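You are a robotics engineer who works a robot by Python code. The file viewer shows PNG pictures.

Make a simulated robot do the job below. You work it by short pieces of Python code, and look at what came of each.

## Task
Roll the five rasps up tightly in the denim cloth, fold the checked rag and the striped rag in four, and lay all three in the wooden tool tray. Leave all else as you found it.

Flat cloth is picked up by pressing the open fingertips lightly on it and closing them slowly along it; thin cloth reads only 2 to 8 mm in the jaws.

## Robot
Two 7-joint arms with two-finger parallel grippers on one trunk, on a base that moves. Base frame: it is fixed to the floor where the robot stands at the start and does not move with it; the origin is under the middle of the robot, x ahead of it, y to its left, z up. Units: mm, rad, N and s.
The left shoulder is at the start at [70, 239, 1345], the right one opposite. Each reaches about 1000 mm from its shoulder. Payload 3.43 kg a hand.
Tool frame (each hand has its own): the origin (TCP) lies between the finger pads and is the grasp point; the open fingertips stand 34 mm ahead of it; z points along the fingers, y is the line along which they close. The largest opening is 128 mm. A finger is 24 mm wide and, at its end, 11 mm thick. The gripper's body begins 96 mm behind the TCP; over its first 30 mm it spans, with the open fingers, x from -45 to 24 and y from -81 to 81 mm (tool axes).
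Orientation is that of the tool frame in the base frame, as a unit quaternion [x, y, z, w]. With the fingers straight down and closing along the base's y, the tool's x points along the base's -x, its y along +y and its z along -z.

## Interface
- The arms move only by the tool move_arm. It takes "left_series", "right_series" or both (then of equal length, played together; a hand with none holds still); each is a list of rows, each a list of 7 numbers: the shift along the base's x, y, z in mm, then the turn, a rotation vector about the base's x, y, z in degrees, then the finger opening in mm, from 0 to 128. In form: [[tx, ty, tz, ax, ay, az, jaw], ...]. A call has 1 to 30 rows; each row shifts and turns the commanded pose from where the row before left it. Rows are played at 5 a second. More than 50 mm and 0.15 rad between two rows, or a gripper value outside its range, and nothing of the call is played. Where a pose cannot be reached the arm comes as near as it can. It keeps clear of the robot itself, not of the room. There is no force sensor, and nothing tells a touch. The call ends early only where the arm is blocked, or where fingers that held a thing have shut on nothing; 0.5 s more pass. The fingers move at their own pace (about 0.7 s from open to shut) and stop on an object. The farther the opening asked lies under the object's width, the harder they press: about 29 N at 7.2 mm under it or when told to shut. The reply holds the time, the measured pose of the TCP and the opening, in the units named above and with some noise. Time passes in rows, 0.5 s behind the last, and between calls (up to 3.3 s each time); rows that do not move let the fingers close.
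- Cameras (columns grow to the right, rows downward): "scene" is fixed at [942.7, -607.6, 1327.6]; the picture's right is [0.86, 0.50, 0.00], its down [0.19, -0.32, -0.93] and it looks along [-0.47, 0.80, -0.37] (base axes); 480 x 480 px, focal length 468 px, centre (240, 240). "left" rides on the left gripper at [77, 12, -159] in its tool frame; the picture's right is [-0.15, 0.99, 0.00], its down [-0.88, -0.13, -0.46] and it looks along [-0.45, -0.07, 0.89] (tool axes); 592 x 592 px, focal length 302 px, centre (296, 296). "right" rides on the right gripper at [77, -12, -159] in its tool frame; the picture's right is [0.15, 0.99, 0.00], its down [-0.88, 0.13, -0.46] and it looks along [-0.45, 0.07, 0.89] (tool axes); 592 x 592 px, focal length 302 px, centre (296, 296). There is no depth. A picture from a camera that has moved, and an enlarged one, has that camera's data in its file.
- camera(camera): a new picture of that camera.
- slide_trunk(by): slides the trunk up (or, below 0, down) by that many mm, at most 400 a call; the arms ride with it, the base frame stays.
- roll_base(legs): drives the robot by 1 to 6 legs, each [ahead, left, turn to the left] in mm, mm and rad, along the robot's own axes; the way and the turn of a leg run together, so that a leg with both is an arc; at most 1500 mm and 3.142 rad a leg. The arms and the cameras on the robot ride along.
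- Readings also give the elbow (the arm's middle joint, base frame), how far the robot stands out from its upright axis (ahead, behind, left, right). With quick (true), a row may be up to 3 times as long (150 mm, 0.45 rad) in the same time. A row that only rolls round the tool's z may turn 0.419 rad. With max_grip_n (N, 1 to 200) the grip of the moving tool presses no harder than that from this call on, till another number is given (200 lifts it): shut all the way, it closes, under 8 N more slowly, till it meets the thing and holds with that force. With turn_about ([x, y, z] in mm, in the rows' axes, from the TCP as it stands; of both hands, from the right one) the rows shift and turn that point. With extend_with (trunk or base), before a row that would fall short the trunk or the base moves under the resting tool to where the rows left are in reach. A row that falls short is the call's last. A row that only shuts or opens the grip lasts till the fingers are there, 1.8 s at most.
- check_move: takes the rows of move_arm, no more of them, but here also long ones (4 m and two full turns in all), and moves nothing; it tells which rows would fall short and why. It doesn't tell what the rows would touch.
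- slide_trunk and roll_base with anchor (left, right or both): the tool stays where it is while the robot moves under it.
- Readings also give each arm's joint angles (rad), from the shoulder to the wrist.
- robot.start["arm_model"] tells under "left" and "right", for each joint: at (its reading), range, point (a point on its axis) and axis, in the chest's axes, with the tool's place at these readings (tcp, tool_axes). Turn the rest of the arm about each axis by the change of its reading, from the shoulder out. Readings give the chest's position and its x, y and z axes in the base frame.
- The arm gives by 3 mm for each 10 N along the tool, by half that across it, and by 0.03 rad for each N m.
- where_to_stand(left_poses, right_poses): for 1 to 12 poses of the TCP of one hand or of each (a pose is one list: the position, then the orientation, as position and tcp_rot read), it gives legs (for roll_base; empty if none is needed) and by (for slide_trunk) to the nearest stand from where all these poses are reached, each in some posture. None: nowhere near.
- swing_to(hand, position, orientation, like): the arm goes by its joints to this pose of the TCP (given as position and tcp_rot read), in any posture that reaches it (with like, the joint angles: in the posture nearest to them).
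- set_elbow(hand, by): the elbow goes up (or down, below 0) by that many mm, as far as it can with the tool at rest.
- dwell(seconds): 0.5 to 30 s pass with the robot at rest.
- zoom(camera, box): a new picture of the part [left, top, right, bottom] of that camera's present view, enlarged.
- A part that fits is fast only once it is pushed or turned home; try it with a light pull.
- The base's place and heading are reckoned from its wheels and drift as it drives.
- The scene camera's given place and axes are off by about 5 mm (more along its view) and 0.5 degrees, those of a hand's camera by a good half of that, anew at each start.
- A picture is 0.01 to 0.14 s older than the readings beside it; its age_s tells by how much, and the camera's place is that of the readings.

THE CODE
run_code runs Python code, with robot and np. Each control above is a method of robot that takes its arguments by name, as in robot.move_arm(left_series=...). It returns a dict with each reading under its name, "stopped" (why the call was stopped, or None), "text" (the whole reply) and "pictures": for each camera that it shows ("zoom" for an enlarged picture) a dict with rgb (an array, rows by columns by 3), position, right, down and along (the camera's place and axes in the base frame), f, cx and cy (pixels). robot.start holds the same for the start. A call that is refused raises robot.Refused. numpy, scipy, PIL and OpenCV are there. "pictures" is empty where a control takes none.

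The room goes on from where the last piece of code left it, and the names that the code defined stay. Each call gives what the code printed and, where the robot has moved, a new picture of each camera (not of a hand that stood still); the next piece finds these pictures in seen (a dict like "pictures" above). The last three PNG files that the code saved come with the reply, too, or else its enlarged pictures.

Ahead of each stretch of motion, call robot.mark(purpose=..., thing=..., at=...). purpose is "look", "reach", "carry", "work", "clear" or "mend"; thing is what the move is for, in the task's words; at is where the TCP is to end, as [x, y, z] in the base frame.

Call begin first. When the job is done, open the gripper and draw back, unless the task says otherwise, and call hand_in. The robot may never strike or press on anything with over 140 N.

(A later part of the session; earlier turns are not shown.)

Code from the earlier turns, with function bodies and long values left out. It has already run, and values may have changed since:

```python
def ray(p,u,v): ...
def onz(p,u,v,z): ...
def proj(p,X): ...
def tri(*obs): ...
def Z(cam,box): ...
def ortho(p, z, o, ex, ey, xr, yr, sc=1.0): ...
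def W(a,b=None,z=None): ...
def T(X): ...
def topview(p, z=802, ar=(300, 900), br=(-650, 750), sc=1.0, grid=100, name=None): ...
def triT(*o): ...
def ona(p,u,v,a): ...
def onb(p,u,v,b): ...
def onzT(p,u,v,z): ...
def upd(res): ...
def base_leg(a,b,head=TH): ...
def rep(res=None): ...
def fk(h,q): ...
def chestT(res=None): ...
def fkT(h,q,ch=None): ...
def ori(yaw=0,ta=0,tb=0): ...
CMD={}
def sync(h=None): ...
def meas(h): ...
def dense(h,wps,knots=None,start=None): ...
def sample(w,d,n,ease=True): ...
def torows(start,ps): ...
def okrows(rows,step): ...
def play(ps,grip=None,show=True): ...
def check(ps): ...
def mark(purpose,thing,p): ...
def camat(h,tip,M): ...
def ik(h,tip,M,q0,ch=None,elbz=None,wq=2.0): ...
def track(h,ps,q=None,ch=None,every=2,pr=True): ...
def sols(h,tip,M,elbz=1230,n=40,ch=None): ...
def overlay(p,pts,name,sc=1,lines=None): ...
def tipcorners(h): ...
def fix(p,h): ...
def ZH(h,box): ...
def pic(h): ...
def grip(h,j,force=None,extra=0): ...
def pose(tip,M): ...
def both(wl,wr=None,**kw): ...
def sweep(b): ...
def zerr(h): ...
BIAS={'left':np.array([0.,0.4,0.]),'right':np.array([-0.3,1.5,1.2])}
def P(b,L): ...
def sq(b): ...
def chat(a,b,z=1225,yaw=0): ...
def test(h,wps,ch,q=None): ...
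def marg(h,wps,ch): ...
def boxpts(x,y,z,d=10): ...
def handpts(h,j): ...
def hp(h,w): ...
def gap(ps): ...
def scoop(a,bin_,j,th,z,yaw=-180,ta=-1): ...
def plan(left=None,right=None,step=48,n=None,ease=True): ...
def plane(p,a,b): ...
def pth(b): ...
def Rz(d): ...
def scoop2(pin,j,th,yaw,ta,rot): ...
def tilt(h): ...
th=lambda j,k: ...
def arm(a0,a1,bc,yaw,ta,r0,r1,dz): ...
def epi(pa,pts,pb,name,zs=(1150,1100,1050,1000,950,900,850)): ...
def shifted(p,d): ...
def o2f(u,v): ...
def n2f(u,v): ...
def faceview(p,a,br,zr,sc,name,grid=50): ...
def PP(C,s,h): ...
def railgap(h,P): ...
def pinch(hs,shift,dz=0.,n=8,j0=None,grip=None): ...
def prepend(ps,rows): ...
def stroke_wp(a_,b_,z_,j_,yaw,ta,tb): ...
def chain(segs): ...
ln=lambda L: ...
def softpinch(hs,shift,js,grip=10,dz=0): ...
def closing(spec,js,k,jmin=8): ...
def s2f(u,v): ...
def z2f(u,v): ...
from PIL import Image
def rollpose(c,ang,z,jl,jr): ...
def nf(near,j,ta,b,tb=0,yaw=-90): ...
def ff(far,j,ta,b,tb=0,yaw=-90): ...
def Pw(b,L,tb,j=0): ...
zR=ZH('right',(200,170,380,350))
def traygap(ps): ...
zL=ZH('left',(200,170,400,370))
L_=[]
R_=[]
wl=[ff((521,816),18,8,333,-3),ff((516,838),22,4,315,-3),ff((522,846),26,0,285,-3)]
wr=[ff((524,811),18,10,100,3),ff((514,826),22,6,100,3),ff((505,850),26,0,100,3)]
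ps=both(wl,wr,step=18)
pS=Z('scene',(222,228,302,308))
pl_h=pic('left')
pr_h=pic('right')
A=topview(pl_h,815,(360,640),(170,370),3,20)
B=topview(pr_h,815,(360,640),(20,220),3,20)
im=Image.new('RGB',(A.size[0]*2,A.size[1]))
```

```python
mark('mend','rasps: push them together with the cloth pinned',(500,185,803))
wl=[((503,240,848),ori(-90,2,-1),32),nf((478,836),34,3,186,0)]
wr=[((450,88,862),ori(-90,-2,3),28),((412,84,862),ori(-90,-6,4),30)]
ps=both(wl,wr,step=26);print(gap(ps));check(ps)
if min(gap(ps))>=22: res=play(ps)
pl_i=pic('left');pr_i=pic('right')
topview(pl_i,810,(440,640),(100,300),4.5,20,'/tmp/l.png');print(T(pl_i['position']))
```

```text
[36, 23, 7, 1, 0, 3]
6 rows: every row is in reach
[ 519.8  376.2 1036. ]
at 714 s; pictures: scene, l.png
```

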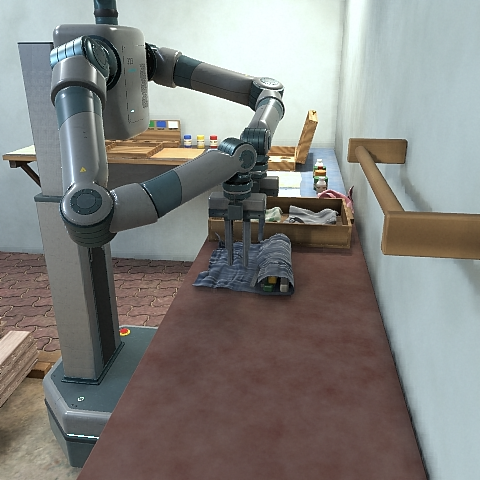

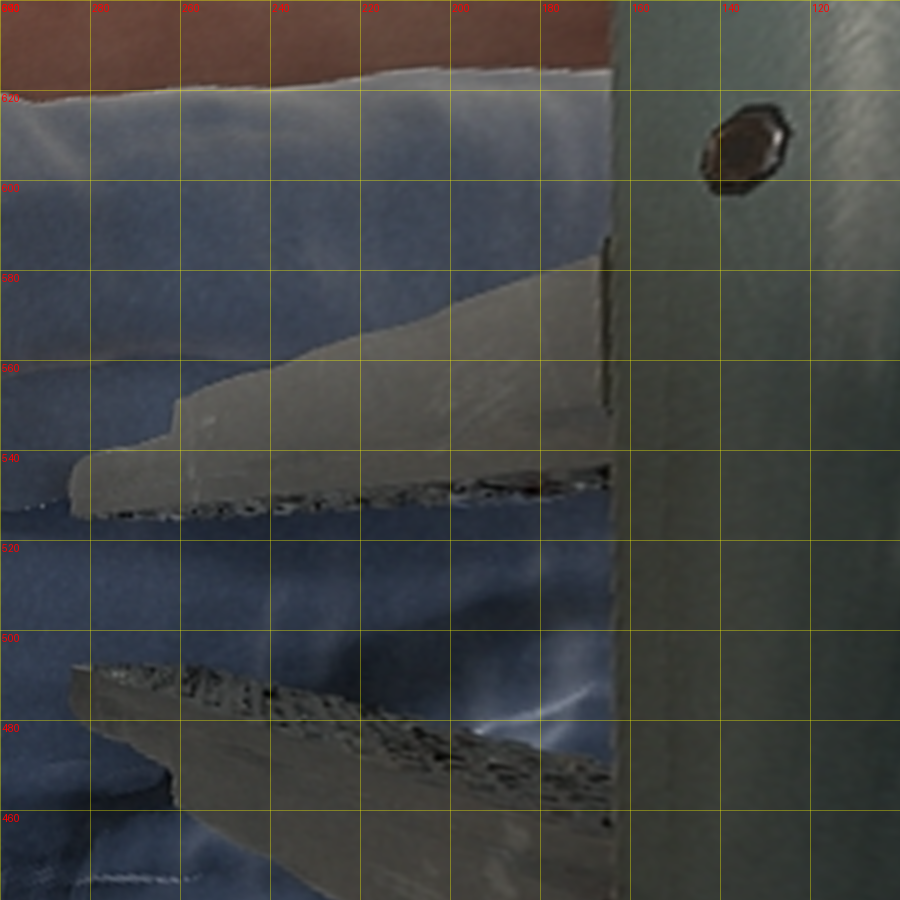

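```python
wl=[((508,250,848),ori(-90,3,-1),22),nf((500,838),14,6,196,0),nf((501,822),13,7,190,0)]
wr=[((478,62,862),ori(-90,0,5),28),((440,30,866),ori(-90,-3,6),30),((420,24,866),ori(-90,-4,6),30)]
ps=both(wl,wr,step=26);print(gap(ps));check(ps)
if min(gap(ps))>=22: res=play(ps)
pl_i=pic('left');pr_i=pic('right')
topview(pl_i,810,(440,640),(120,340),4,20,'/tmp/l.png');print(T(pl_i['position']))
pS=Z('scene',(222,228,302,308));Image.fromarray(pS['rgb']).resize((900,900),Image.LANCZOS).save('/tmp/s.png')
```

```text
[45, 47, 46, 39, 30, 26, 27, 30]
8 rows: every row is in reach
t 715.8 rows 8
left tip [508.2 190.3 822.5] err [ 0.7 -0.1 -0.3] rot err 0.3 jaw 13.7 elb [ 468.5  516.6 1191. ] q [1.3, -0.33, -1.88, 1.28, 1.25, -1.31, 0.12]
right tip [421.4  26.8 867.1] err [ 1.7  1.3 -0.1] rot err 0.3 jaw 31.2 elb [ 157.6 -191.3 1138. ] q [0.16, 1.18, -0.39, 2.15, -1.89, 1.59, -0.87]
[ 493.6  269.5 1017.4]
at 716 s; pictures: scene, right, left, l.png, s.png
```

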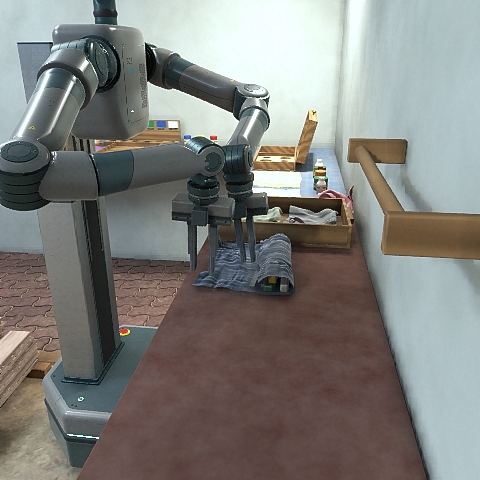

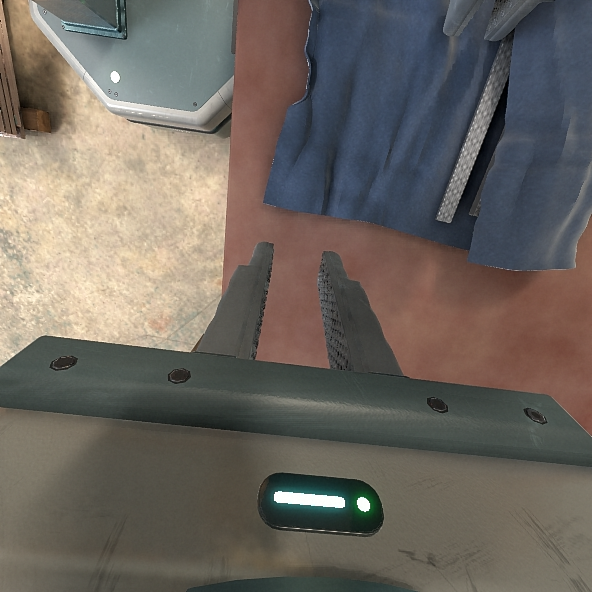

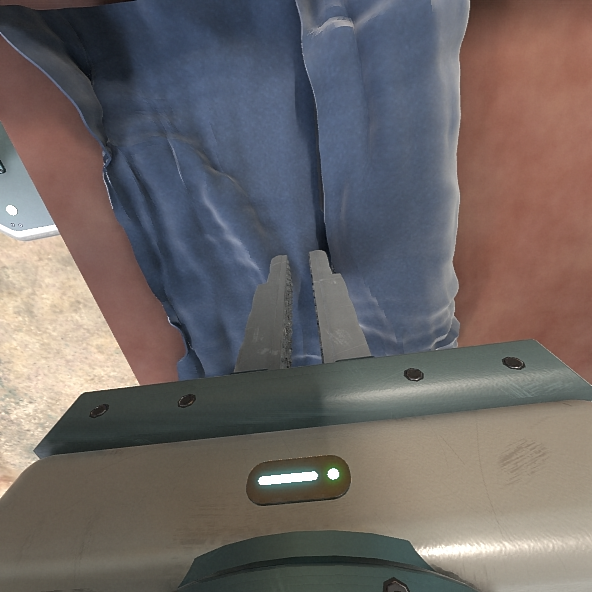

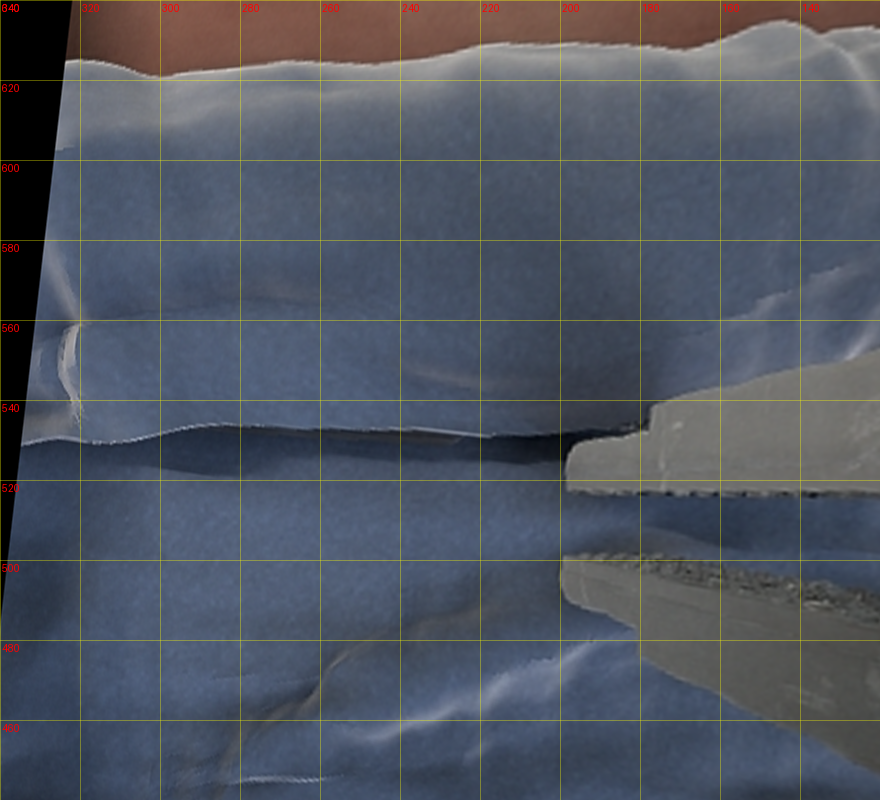

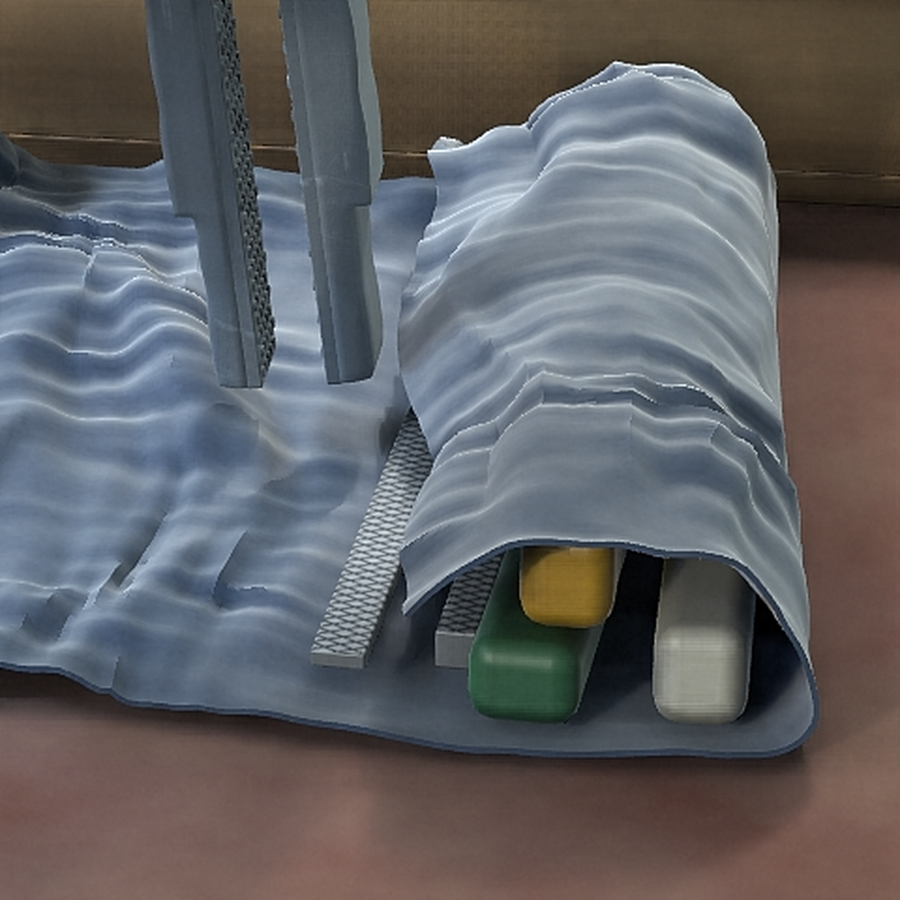

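```python
wl=[nf((513,826),13,7,188,0),nf((514,814),13,7,188,0),nf((508,809),13,7,188,0),nf((507.5,801.4),13,7,188,0)]
res=play(both(wl,None,step=8))
rows=[]
for j,ta in [(17,6.5),(21,6),(25,5.5),(29,5),(33,4.5),(33,4.5)]:
    p,M,_=nf((507.5,801.2),j,ta,188,0);rows.append([p+BIAS['left'],M,float(j)])
res=play({'left':rows})
pS=Z('scene',(222,228,302,308));Image.fromarray(pS['rgb']).resize((900,900),Image.LANCZOS).save('/tmp/s.png')
pr_j=pic('right');pl_j=pic('left')
topview(pl_j,812,(440,640),(120,340),4,20,'/tmp/l.png')
```

```text
t 717.5 rows 8
left tip [517.3 188.4 810.2] err [3.4 0.  8. ] rot err 0.8 jaw 14.8 elb [ 464.9  510.5 1186. ] q [1.29, -0.34, -1.9, 1.23, 1.25, -1.28, 0.1]
t 718.9 rows 6
left tip [523.  186.7 809.5] err [-1.  -1.7  7. ] rot err 0.8 jaw 32.7 elb [ 462.8  508.2 1183. ] q [1.28, -0.35, -1.88, 1.16, 1.3, -1.28, 0.02]
at 719 s; pictures: scene, left, s.png, l.png
```

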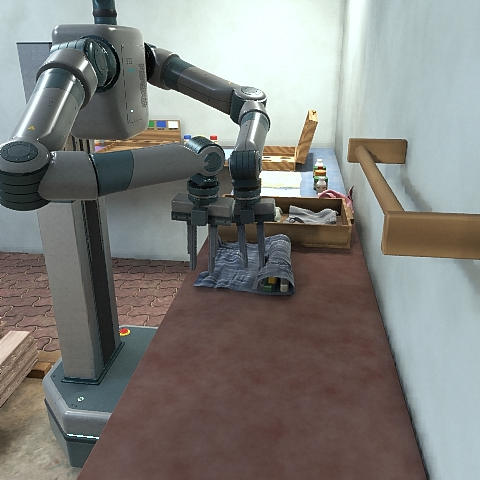

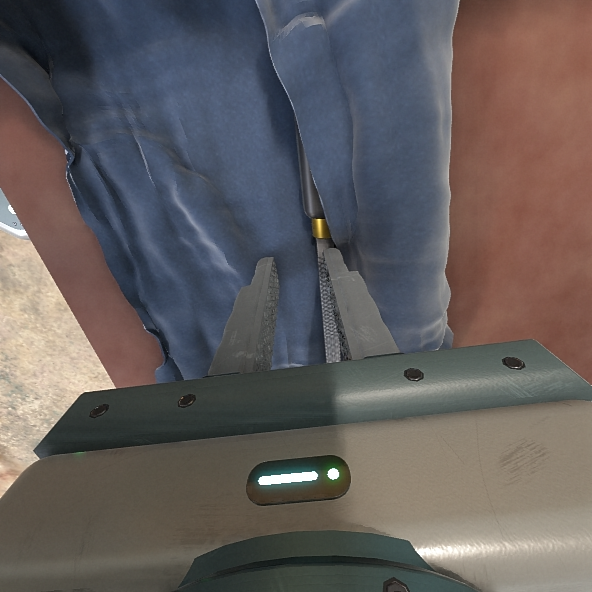

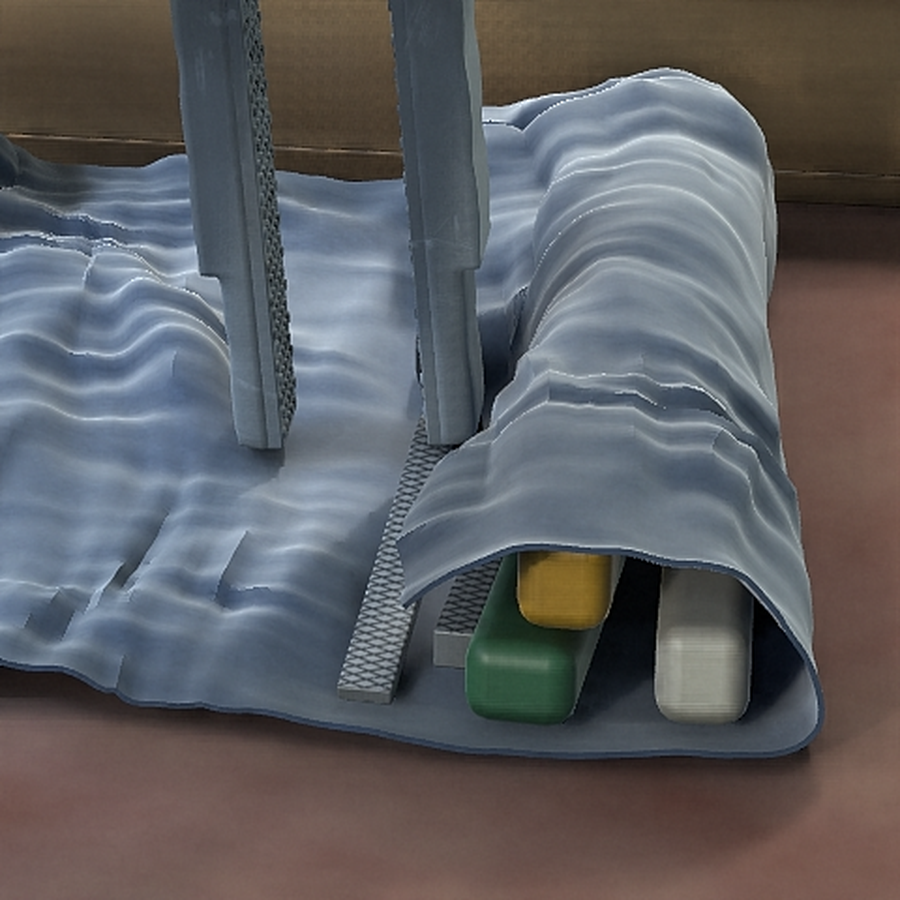

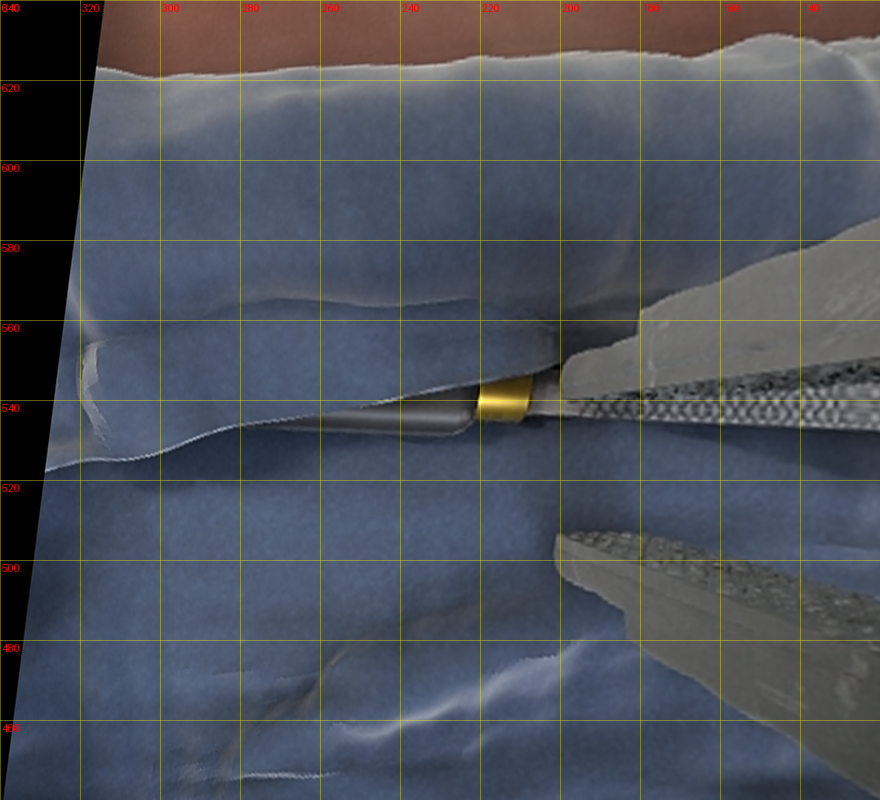

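```python
wl=[nf((507,816),30,5,188,0),nf((501,817),14,6,188,0),nf((500,812),13,6,188,0),nf((500,801.3),13,6,188,0)]
ps=both(wl,None,step=7,ease=False)
res=play(ps)
err=meas('left')[0][2]-CMD['left'][0][2];print(err)
if err<3.5:
    rows=[]
    for j,ta in [(17,5.5),(21,5),(25,4.5),(29,4),(33,3.7),(37,3.4),(41,3.2),(41,3.2)]:
        p,M,_=nf((500,801.0),j,ta,188,0);rows.append([p+BIAS['left'],M,float(j)])
    res=play({'left':rows})
pS=Z('scene',(222,228,302,308));Image.fromarray(pS['rgb']).resize((900,900),Image.LANCZOS).save('/tmp/s.png')
pr_j=pic('right');pl_j=pic('left')
topview(pl_j,812,(440,640),(120,340),4,20,'/tmp/l.png')
```

```text
t 721.2 rows 10
left tip [507.8 188.8 803.3] err [1.3 0.4 1.3] rot err 0.3 jaw 12.9 elb [ 463.4  512.2 1178. ] q [1.27, -0.34, -1.89, 1.23, 1.25, -1.28, 0.08]
1.295761418152665
t 723.0 rows 8
left tip [519.7 188.2 803.3] err [-0.8 -0.2  1.1] rot err 0.2 jaw 40.3 elb [ 461.7  510.8 1175. ] q [1.26, -0.34, -1.86, 1.15, 1.31, -1.29, -0.01]
at 723 s; pictures: scene, left, s.png, l.png
```

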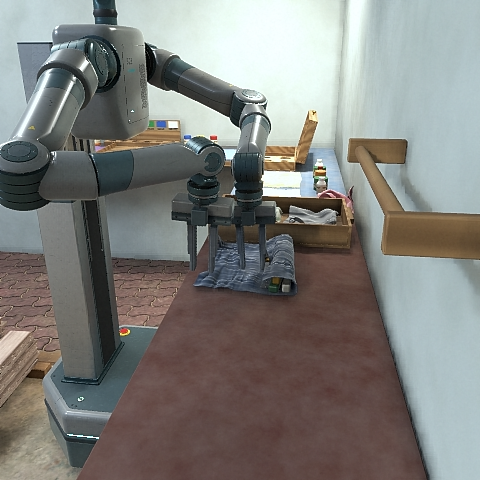

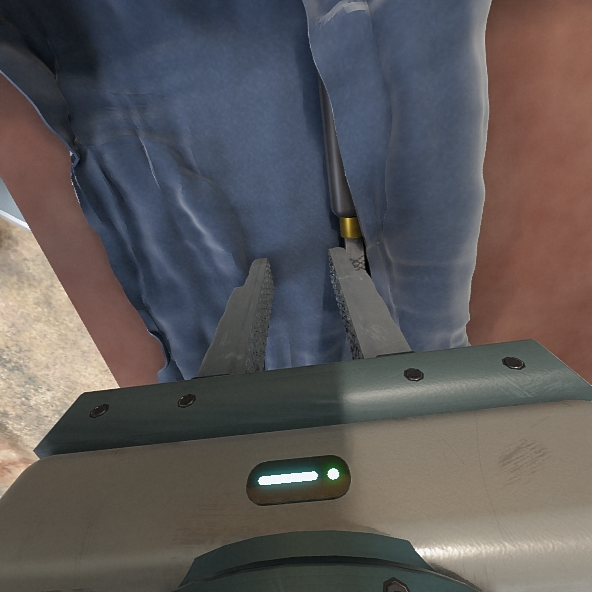

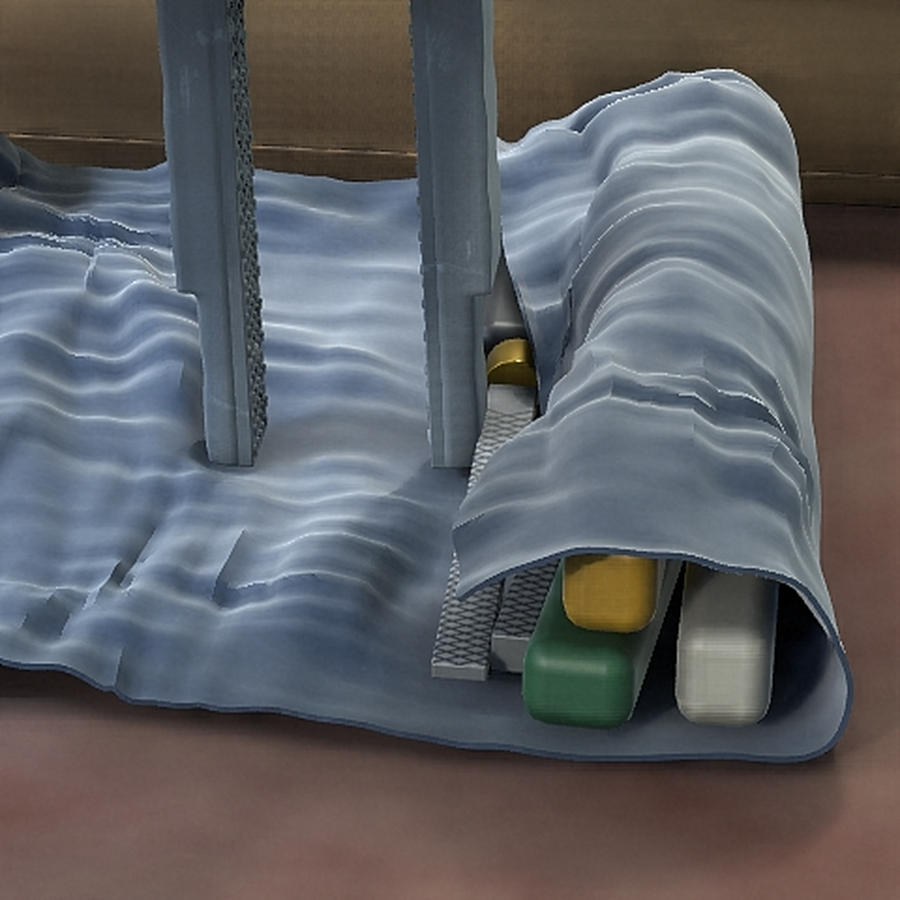

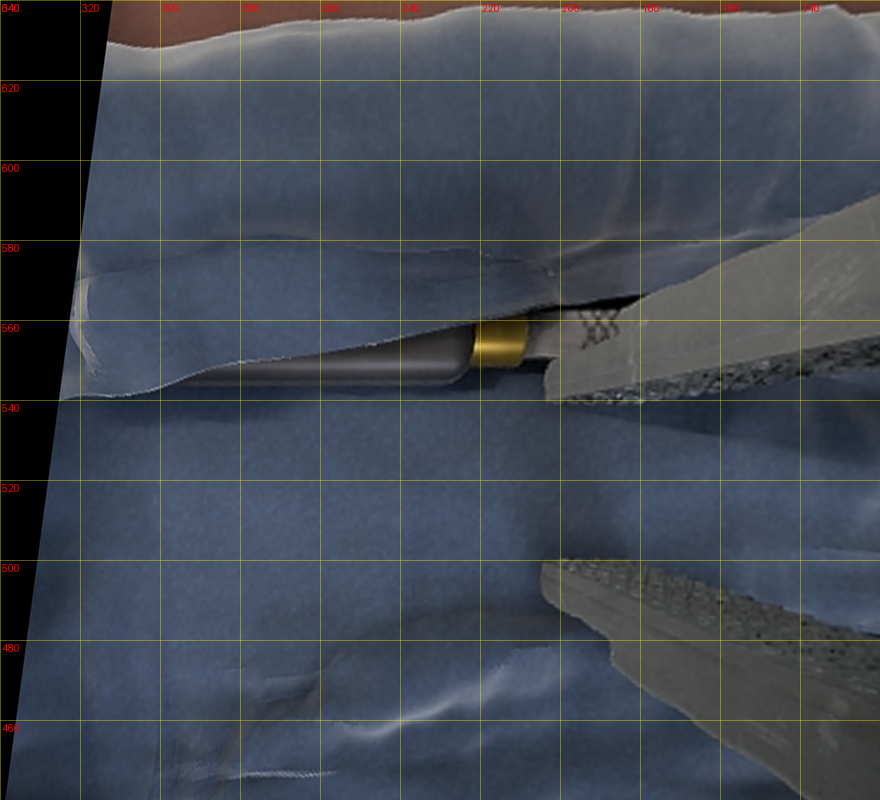

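```python
mark('mend','denim cloth: take the inner edge',(551,337,813))
wl=[nf((499,812),38,4,188,0),nf((500,838),44,14,230,-1),nf((510,830),52,30,315,-2),nf((524,814),56,36,337.5,-2),nf((532,813),56,36,337.5,-2)]
wr=[((430,26,868),ori(-90,-2,6),30),((470,44,874),ori(-90,4,5),32),((540,90,874),ori(-90,14,3),36),ff((591,862),38,18,100,3),ff((591,854),38,18,100,3)]
ps=both(wl,wr,step=26);print(gap(ps),traygap(ps));check(ps)
if min(gap(ps))>=22: res=play(ps)
pS=Z('scene',(230,228,305,303));Image.fromarray(pS['rgb']).resize((900,900),Image.LANCZOS).save('/tmp/s.png')
zL=ZH('left',(200,170,380,350));Image.fromarray(zL['rgb']).resize((840,840),Image.LANCZOS).save('/tmp/l.png')
zR=ZH('right',(180,90,420,330));Image.fromarray(zR['rgb']).resize((840,840),Image.LANCZOS).save('/tmp/r.png')
```

```text
[37, 29, 32, 44, 53, 63, 72, 84, 97, 100, 96] [99, 99, 99, 99, 132, 127, 120, 113, 40, 29, 28]
11 rows: every row is in reach
t 725.7 rows 11
left tip [555.1 338.1 829.6] err [0.4 0.2 0.2] rot err 0.3 jaw 54.7 elb [ 503.8  622.2 1213. ] q [1.39, -0.08, -2.15, 1.85, 0.64, -1.43, 0.67]
right tip [574.2 102.3 849.1] err [ 1.6  0.8 -0.2] rot err 0.3 jaw 38.0 elb [ 228.3 -117.8 1049. ] q [0.37, 0.88, -0.54, 2.07, -2.35, 1.54, -0.83]
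at 726 s; pictures: scene, right, left, s.png, l.png, r.png
```

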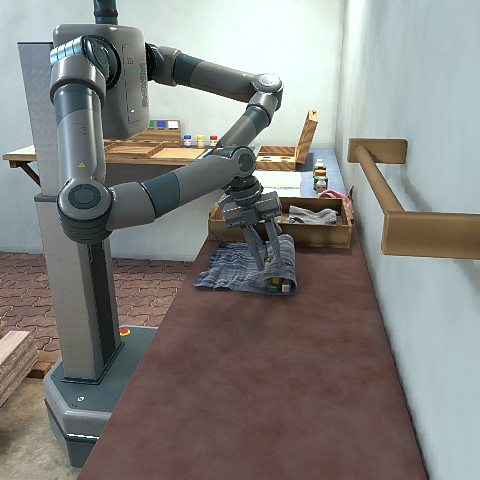

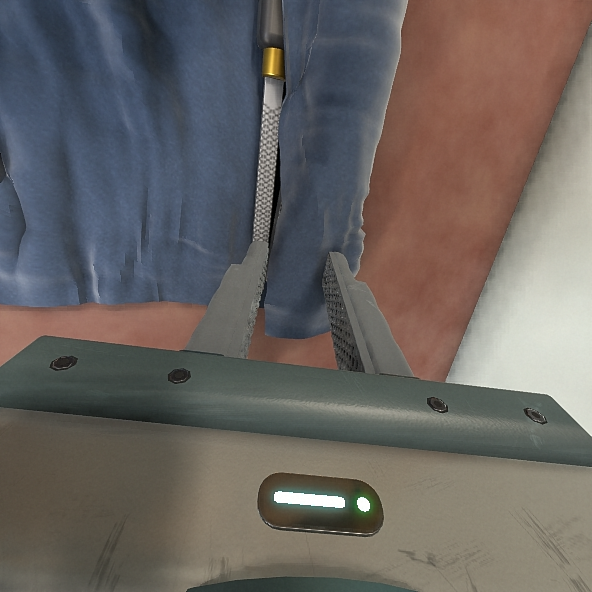

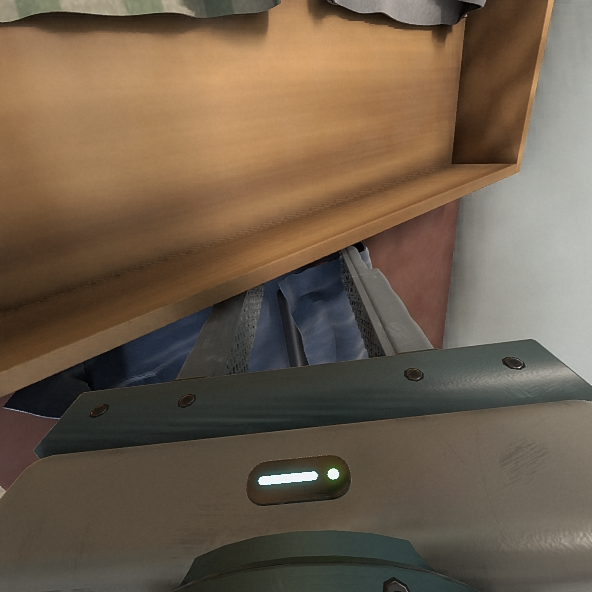

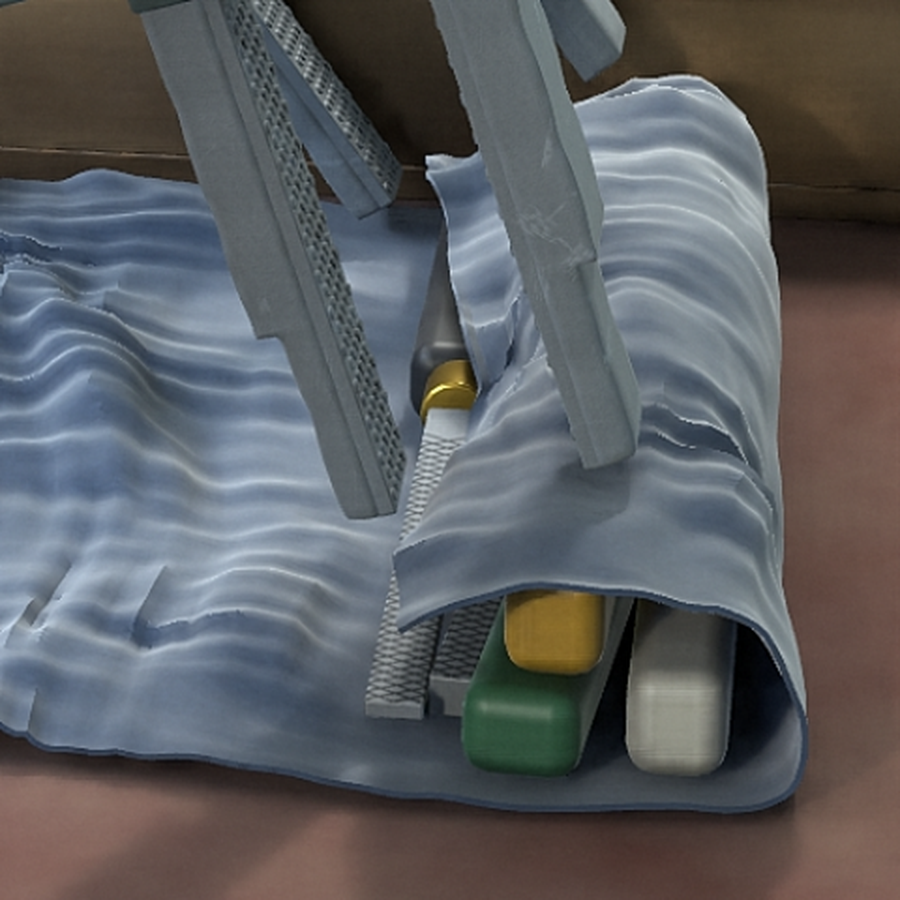

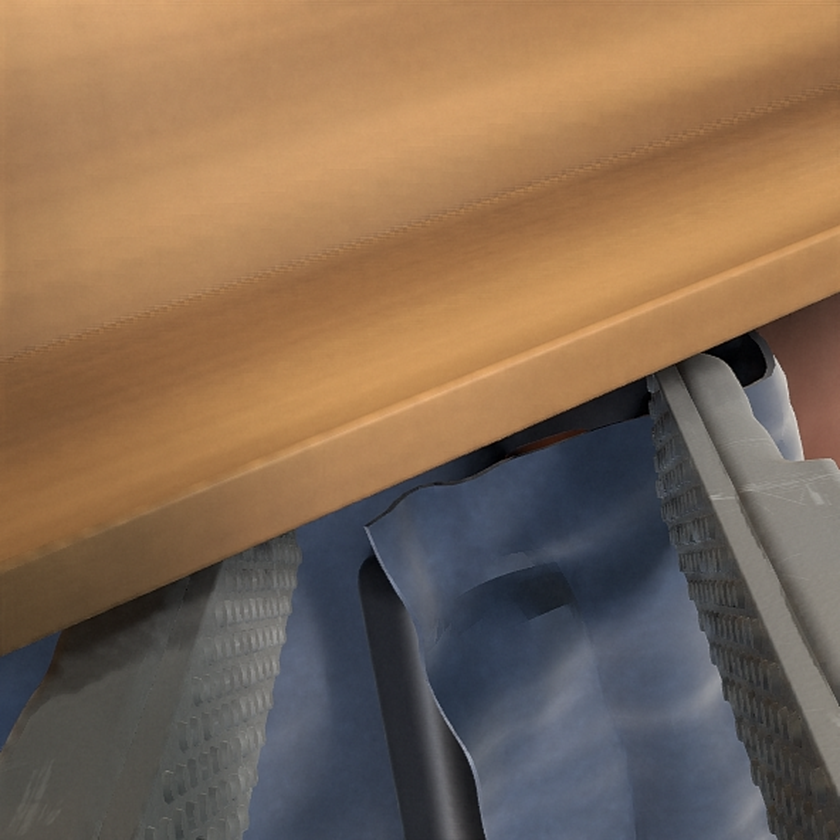

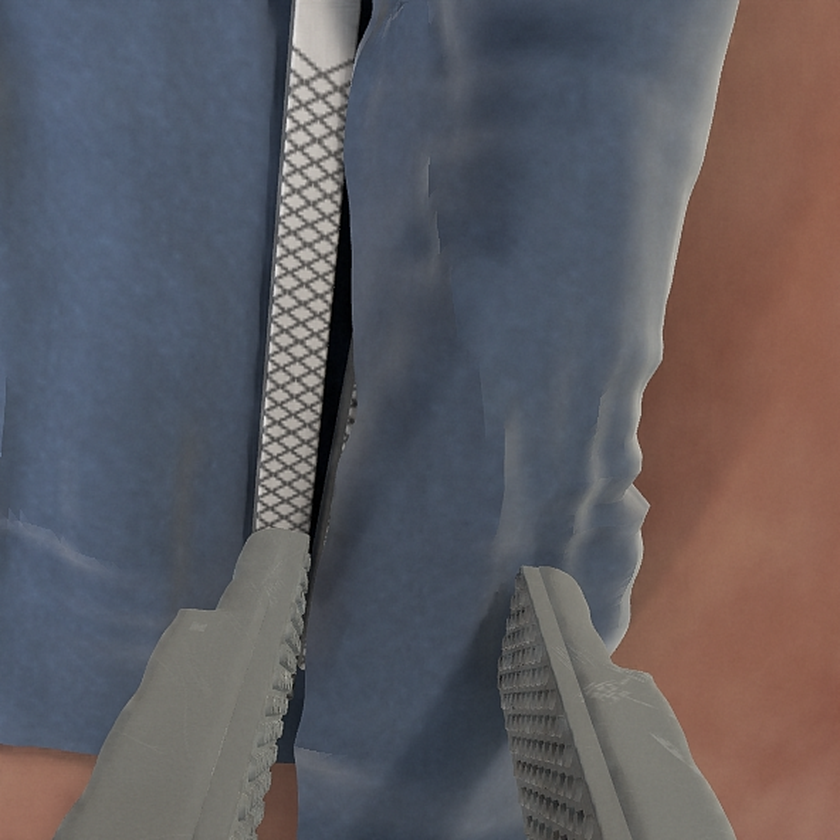

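```python
wl=[nf((532,826),40,26,328,-2),ff((560,836),26,17,300,-2),ff((558,823),24,17,298,-2)]
wr=[ff((591,852),40,22,100,3),ff((591,849),41,25,100,3),ff((591,845),41,27,100,3)]
ps=both(wl,wr,step=12);print(gap(ps),traygap(ps))
res=play(ps)
pS=Z('scene',(230,228,305,303));Image.fromarray(pS['rgb']).resize((900,900),Image.LANCZOS).save('/tmp/s.png')
zL=ZH('left',(200,150,380,330));Image.fromarray(zL['rgb']).resize((840,840),Image.LANCZOS).save('/tmp/l.png')
```

```text
[95, 92, 87, 82, 75, 64, 55, 52, 52] [31, 38, 46, 53, 115, 118, 121, 116, 108]
t 728.1 rows 9
left tip [547.3 298.9 819.9] err [0.8 0.5 0.4] rot err 0.2 jaw 24.7 elb [ 504.2  615.5 1219. ] q [1.4, -0.09, -2.01, 1.64, 1.03, -1.22, 0.36]
right tip [573.7 102.6 837.7] err [1.2 1.1 0.8] rot err 0.4 jaw 41.4 elb [ 192.1 -126.5 1043. ] q [0.24, 0.91, -0.52, 2.14, -2.52, 1.37, -0.78]
at 728 s; pictures: scene, right, left, s.png, l.png
```

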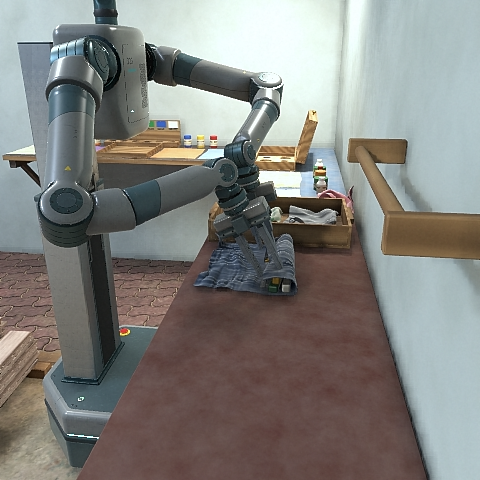

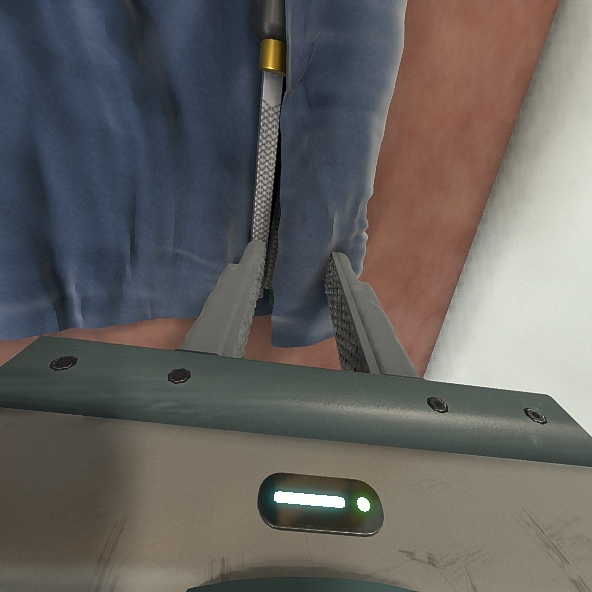

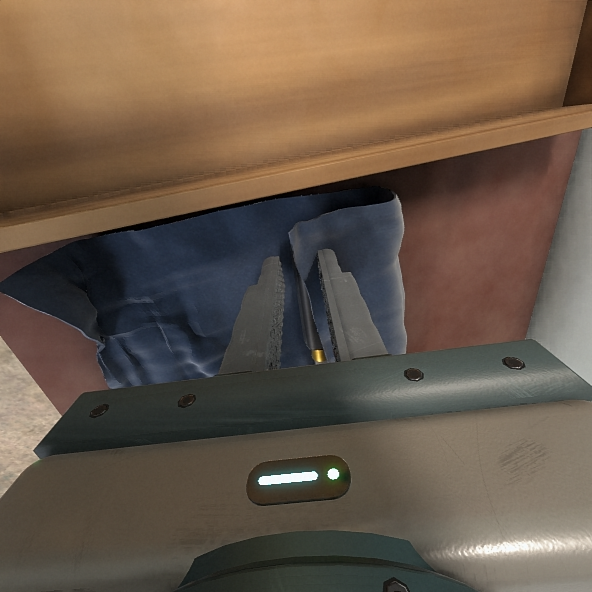

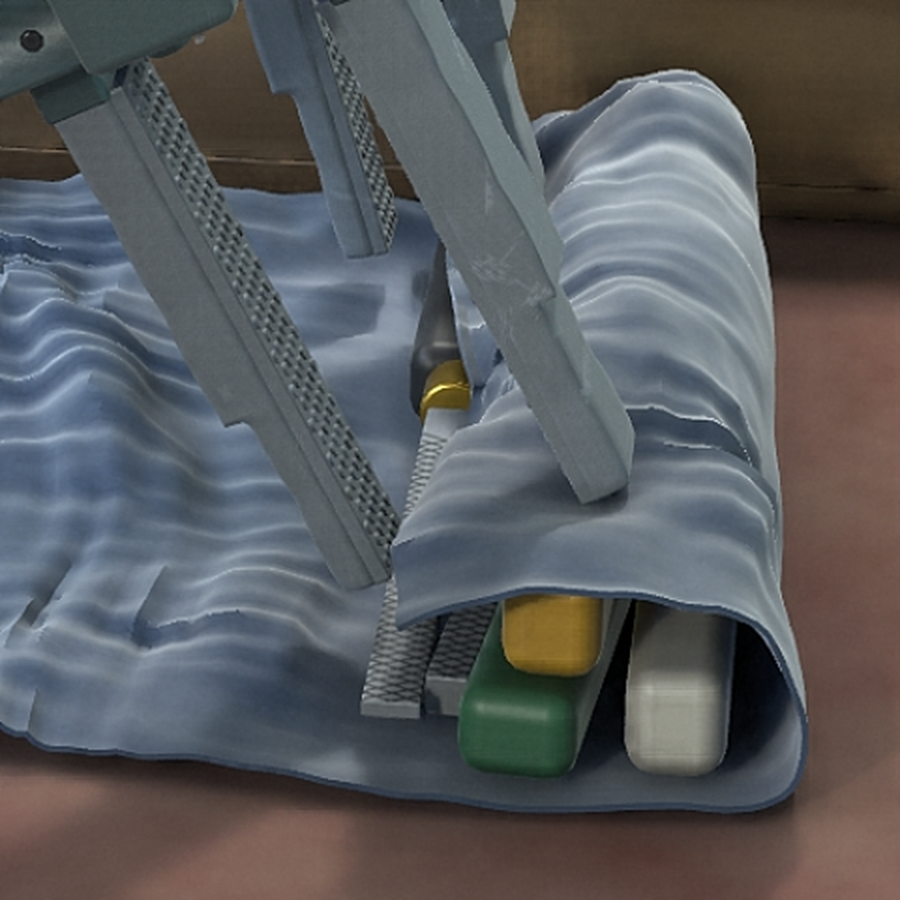

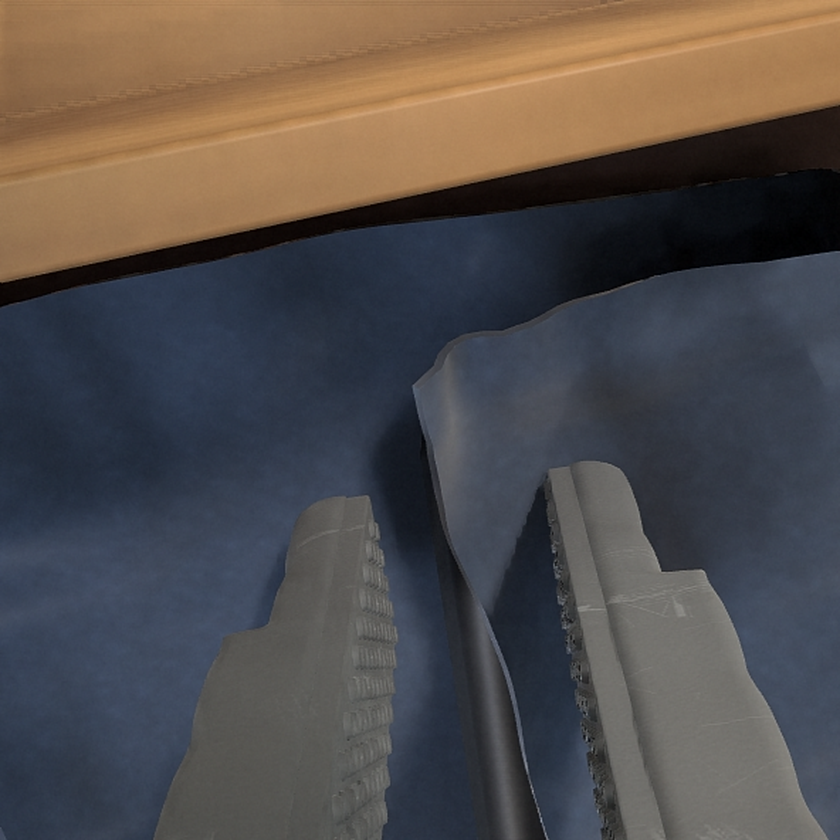

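```python
L_=[];R_=[]
for (j,far,ta),(jl,fl_,tl) in zip([(36,(586,844.7),29),(30,(580,844.7),32),(24,(574,844),34),(18,(569,842),34),(12,(565,839.5),34),(6,(561,837),34),(0,(558,835),34),(0,(558,835),34),(0,(558,835),34)],
        [(21,(555,822.5),18),(17,(551.5,822.5),19),(13,(548,822.5),20),(9,(545,822.5),21),(5,(542,822),22),(0,(539,821.5),22),(0,(538,821),22),(0,(538,821),22),(0,(538,821),22)]):
    p,M,_=ff(far,j,ta,100,3);R_.append([p+BIAS['right'],M,float(j)])
    p,M,_=ff(fl_,jl,tl,298,-2);L_.append([p+BIAS['left'],M,float(jl)])
res=play({'left':L_,'right':R_})
if res['left_gripper_width']>0.8 and res['right_gripper_width']>0.8:
    mark('mend','denim cloth: draw the inner turn over the pile',(532,312,825))
    res=play(both([((538,304,834),ori(-90,24,-2),0),((534,311,838),ori(-90,26,-2),0)],[((557,104,845),ori(-90,32,3),0),((555,109,848),ori(-90,30,3),0)],step=8))
pS=Z('scene',(230,228,305,303));Image.fromarray(pS['rgb']).resize((900,900),Image.LANCZOS).save('/tmp/s.png')
zL=ZH('left',(200,150,400,350));Image.fromarray(zL['rgb']).resize((840,840),Image.LANCZOS).save('/tmp/l.png')
zR=ZH('right',(160,20,460,320));Image.fromarray(zR['rgb']).resize((840,840),Image.LANCZOS).save('/tmp/r.png')
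```

```text
t 730.3 rows 9
left tip [539.9 298.7 822.4] err [1.9 0.3 1.4] rot err 0.3 jaw 3.4 elb [ 502.9  609.6 1218. ] q [1.4, -0.11, -2.04, 1.71, 0.92, -1.27, 0.47]
right tip [559.  103.  836.1] err [ 1.3  1.5 -0.1] rot err 0.2 jaw 2.7 elb [ 152.1 -131.6 1039. ] q [0.09, 0.92, -0.48, 2.21, -2.69, 1.25, -0.72]
t 731.9 rows 4
left tip [535.8 311.5 838.3] err [1.8 0.1 0.3] rot err 0.3 jaw 2.3 elb [ 505.3  612.9 1229. ] q [1.42, -0.1, -2.06, 1.8, 0.85, -1.33, 0.56]
right tip [555.8 111.7 849.3] err [1.1 1.2 0.1] rot err 0.2 jaw 2.7 elb [ 173.9 -128.7 1041. ] q [0.17, 0.91, -0.5, 2.23, -2.6, 1.37, -0.73]
at 732 s; pictures: scene, right, left, s.png, l.png, r.png
```

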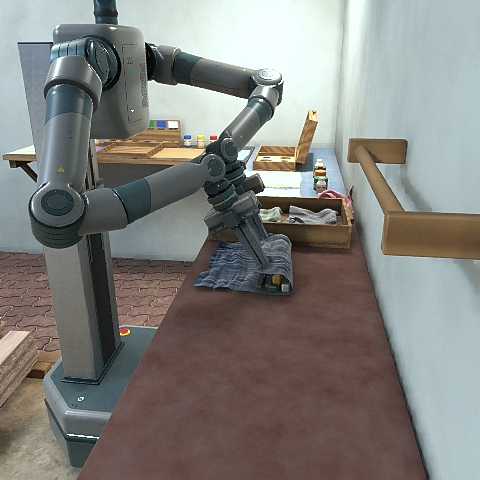

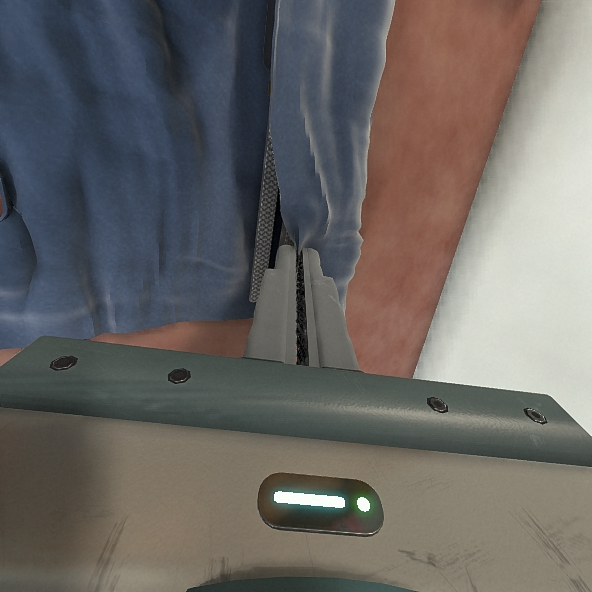

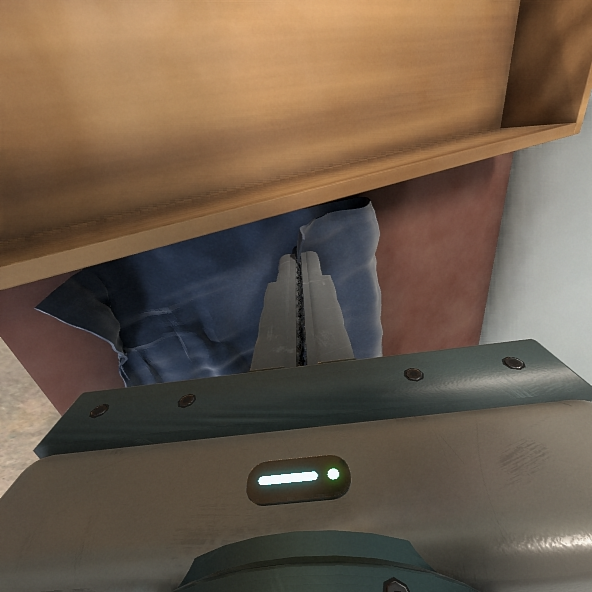

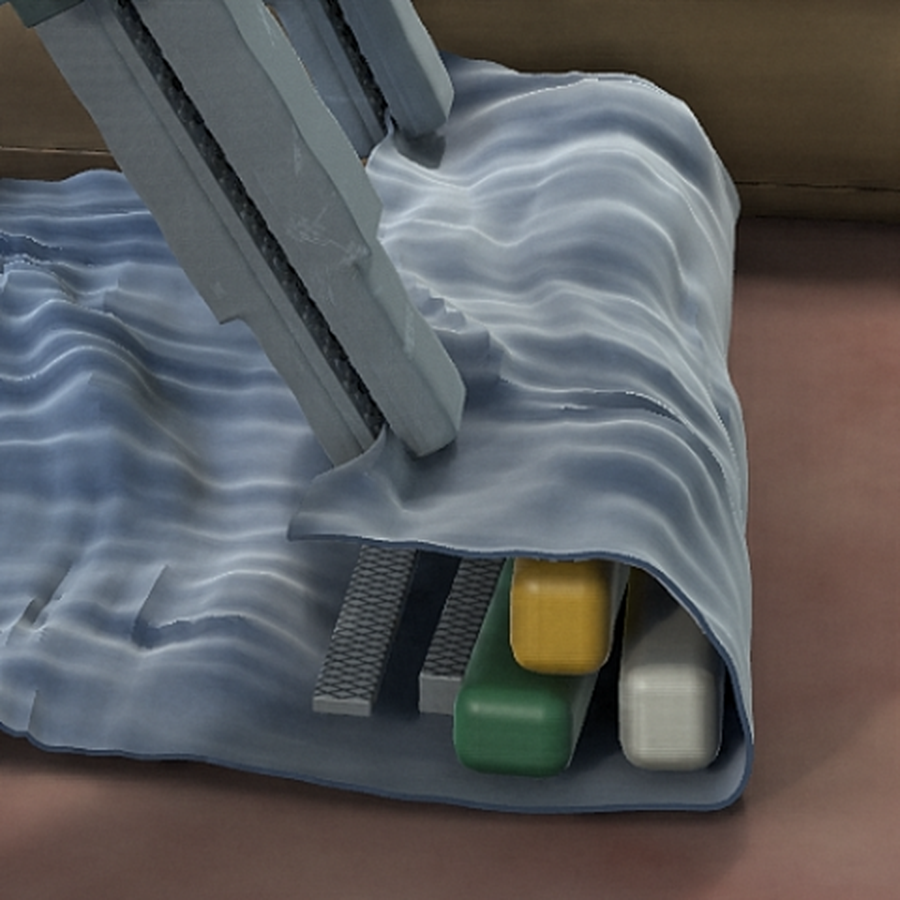

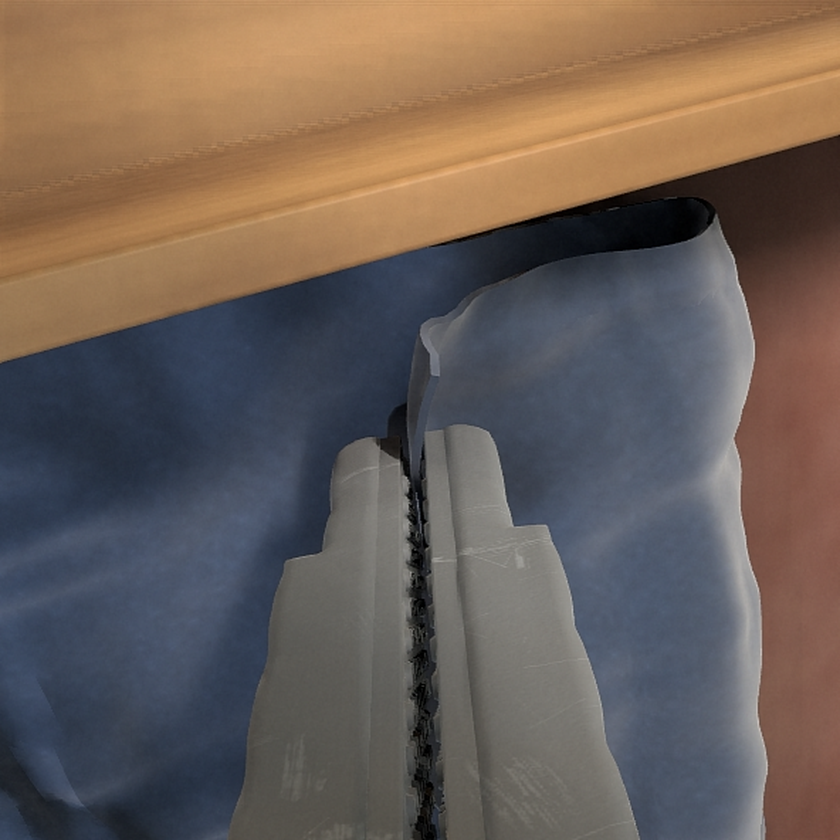

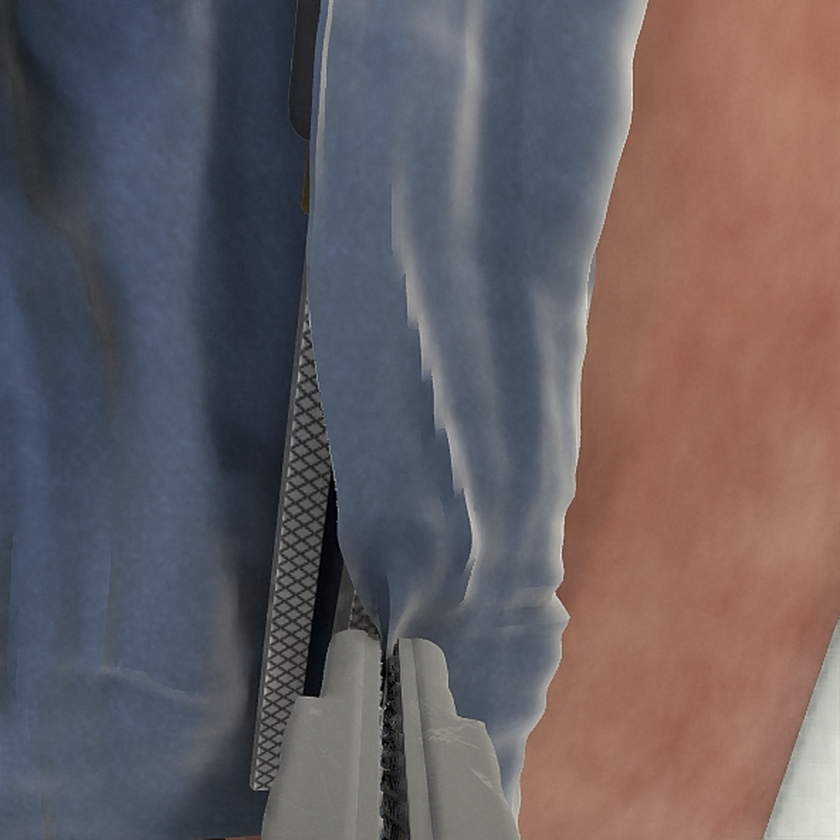

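```python
res=play(both([((538,312,858),ori(-90,26,-2),0),((536,313,866),ori(-90,26,-2),0)],[((559,110,866),ori(-90,28,3),0),((557,111,878),ori(-90,26,3),0)],step=7))
pS=Z('scene',(230,224,305,299));Image.fromarray(pS['rgb']).resize((900,900),Image.LANCZOS).save('/tmp/s.png')
zL=ZH('left',(200,150,400,350));Image.fromarray(zL['rgb']).resize((840,840),Image.LANCZOS).save('/tmp/l.png')
```

```text
t 734.0 rows 7
left tip [537.7 313.4 865.7] err [ 1.7  0.  -0.3] rot err 0.2 jaw 2.3 elb [ 509.5  617.6 1248. ] q [1.47, -0.09, -2.03, 1.84, 0.89, -1.36, 0.55]
right tip [558.1 113.8 878.7] err [ 1.4  1.3 -0.5] rot err 0.2 jaw 2.7 elb [ 201.2 -128.2 1050. ] q [0.27, 0.91, -0.5, 2.24, -2.48, 1.5, -0.73]
at 734 s; pictures: scene, right, left, s.png, l.png
```

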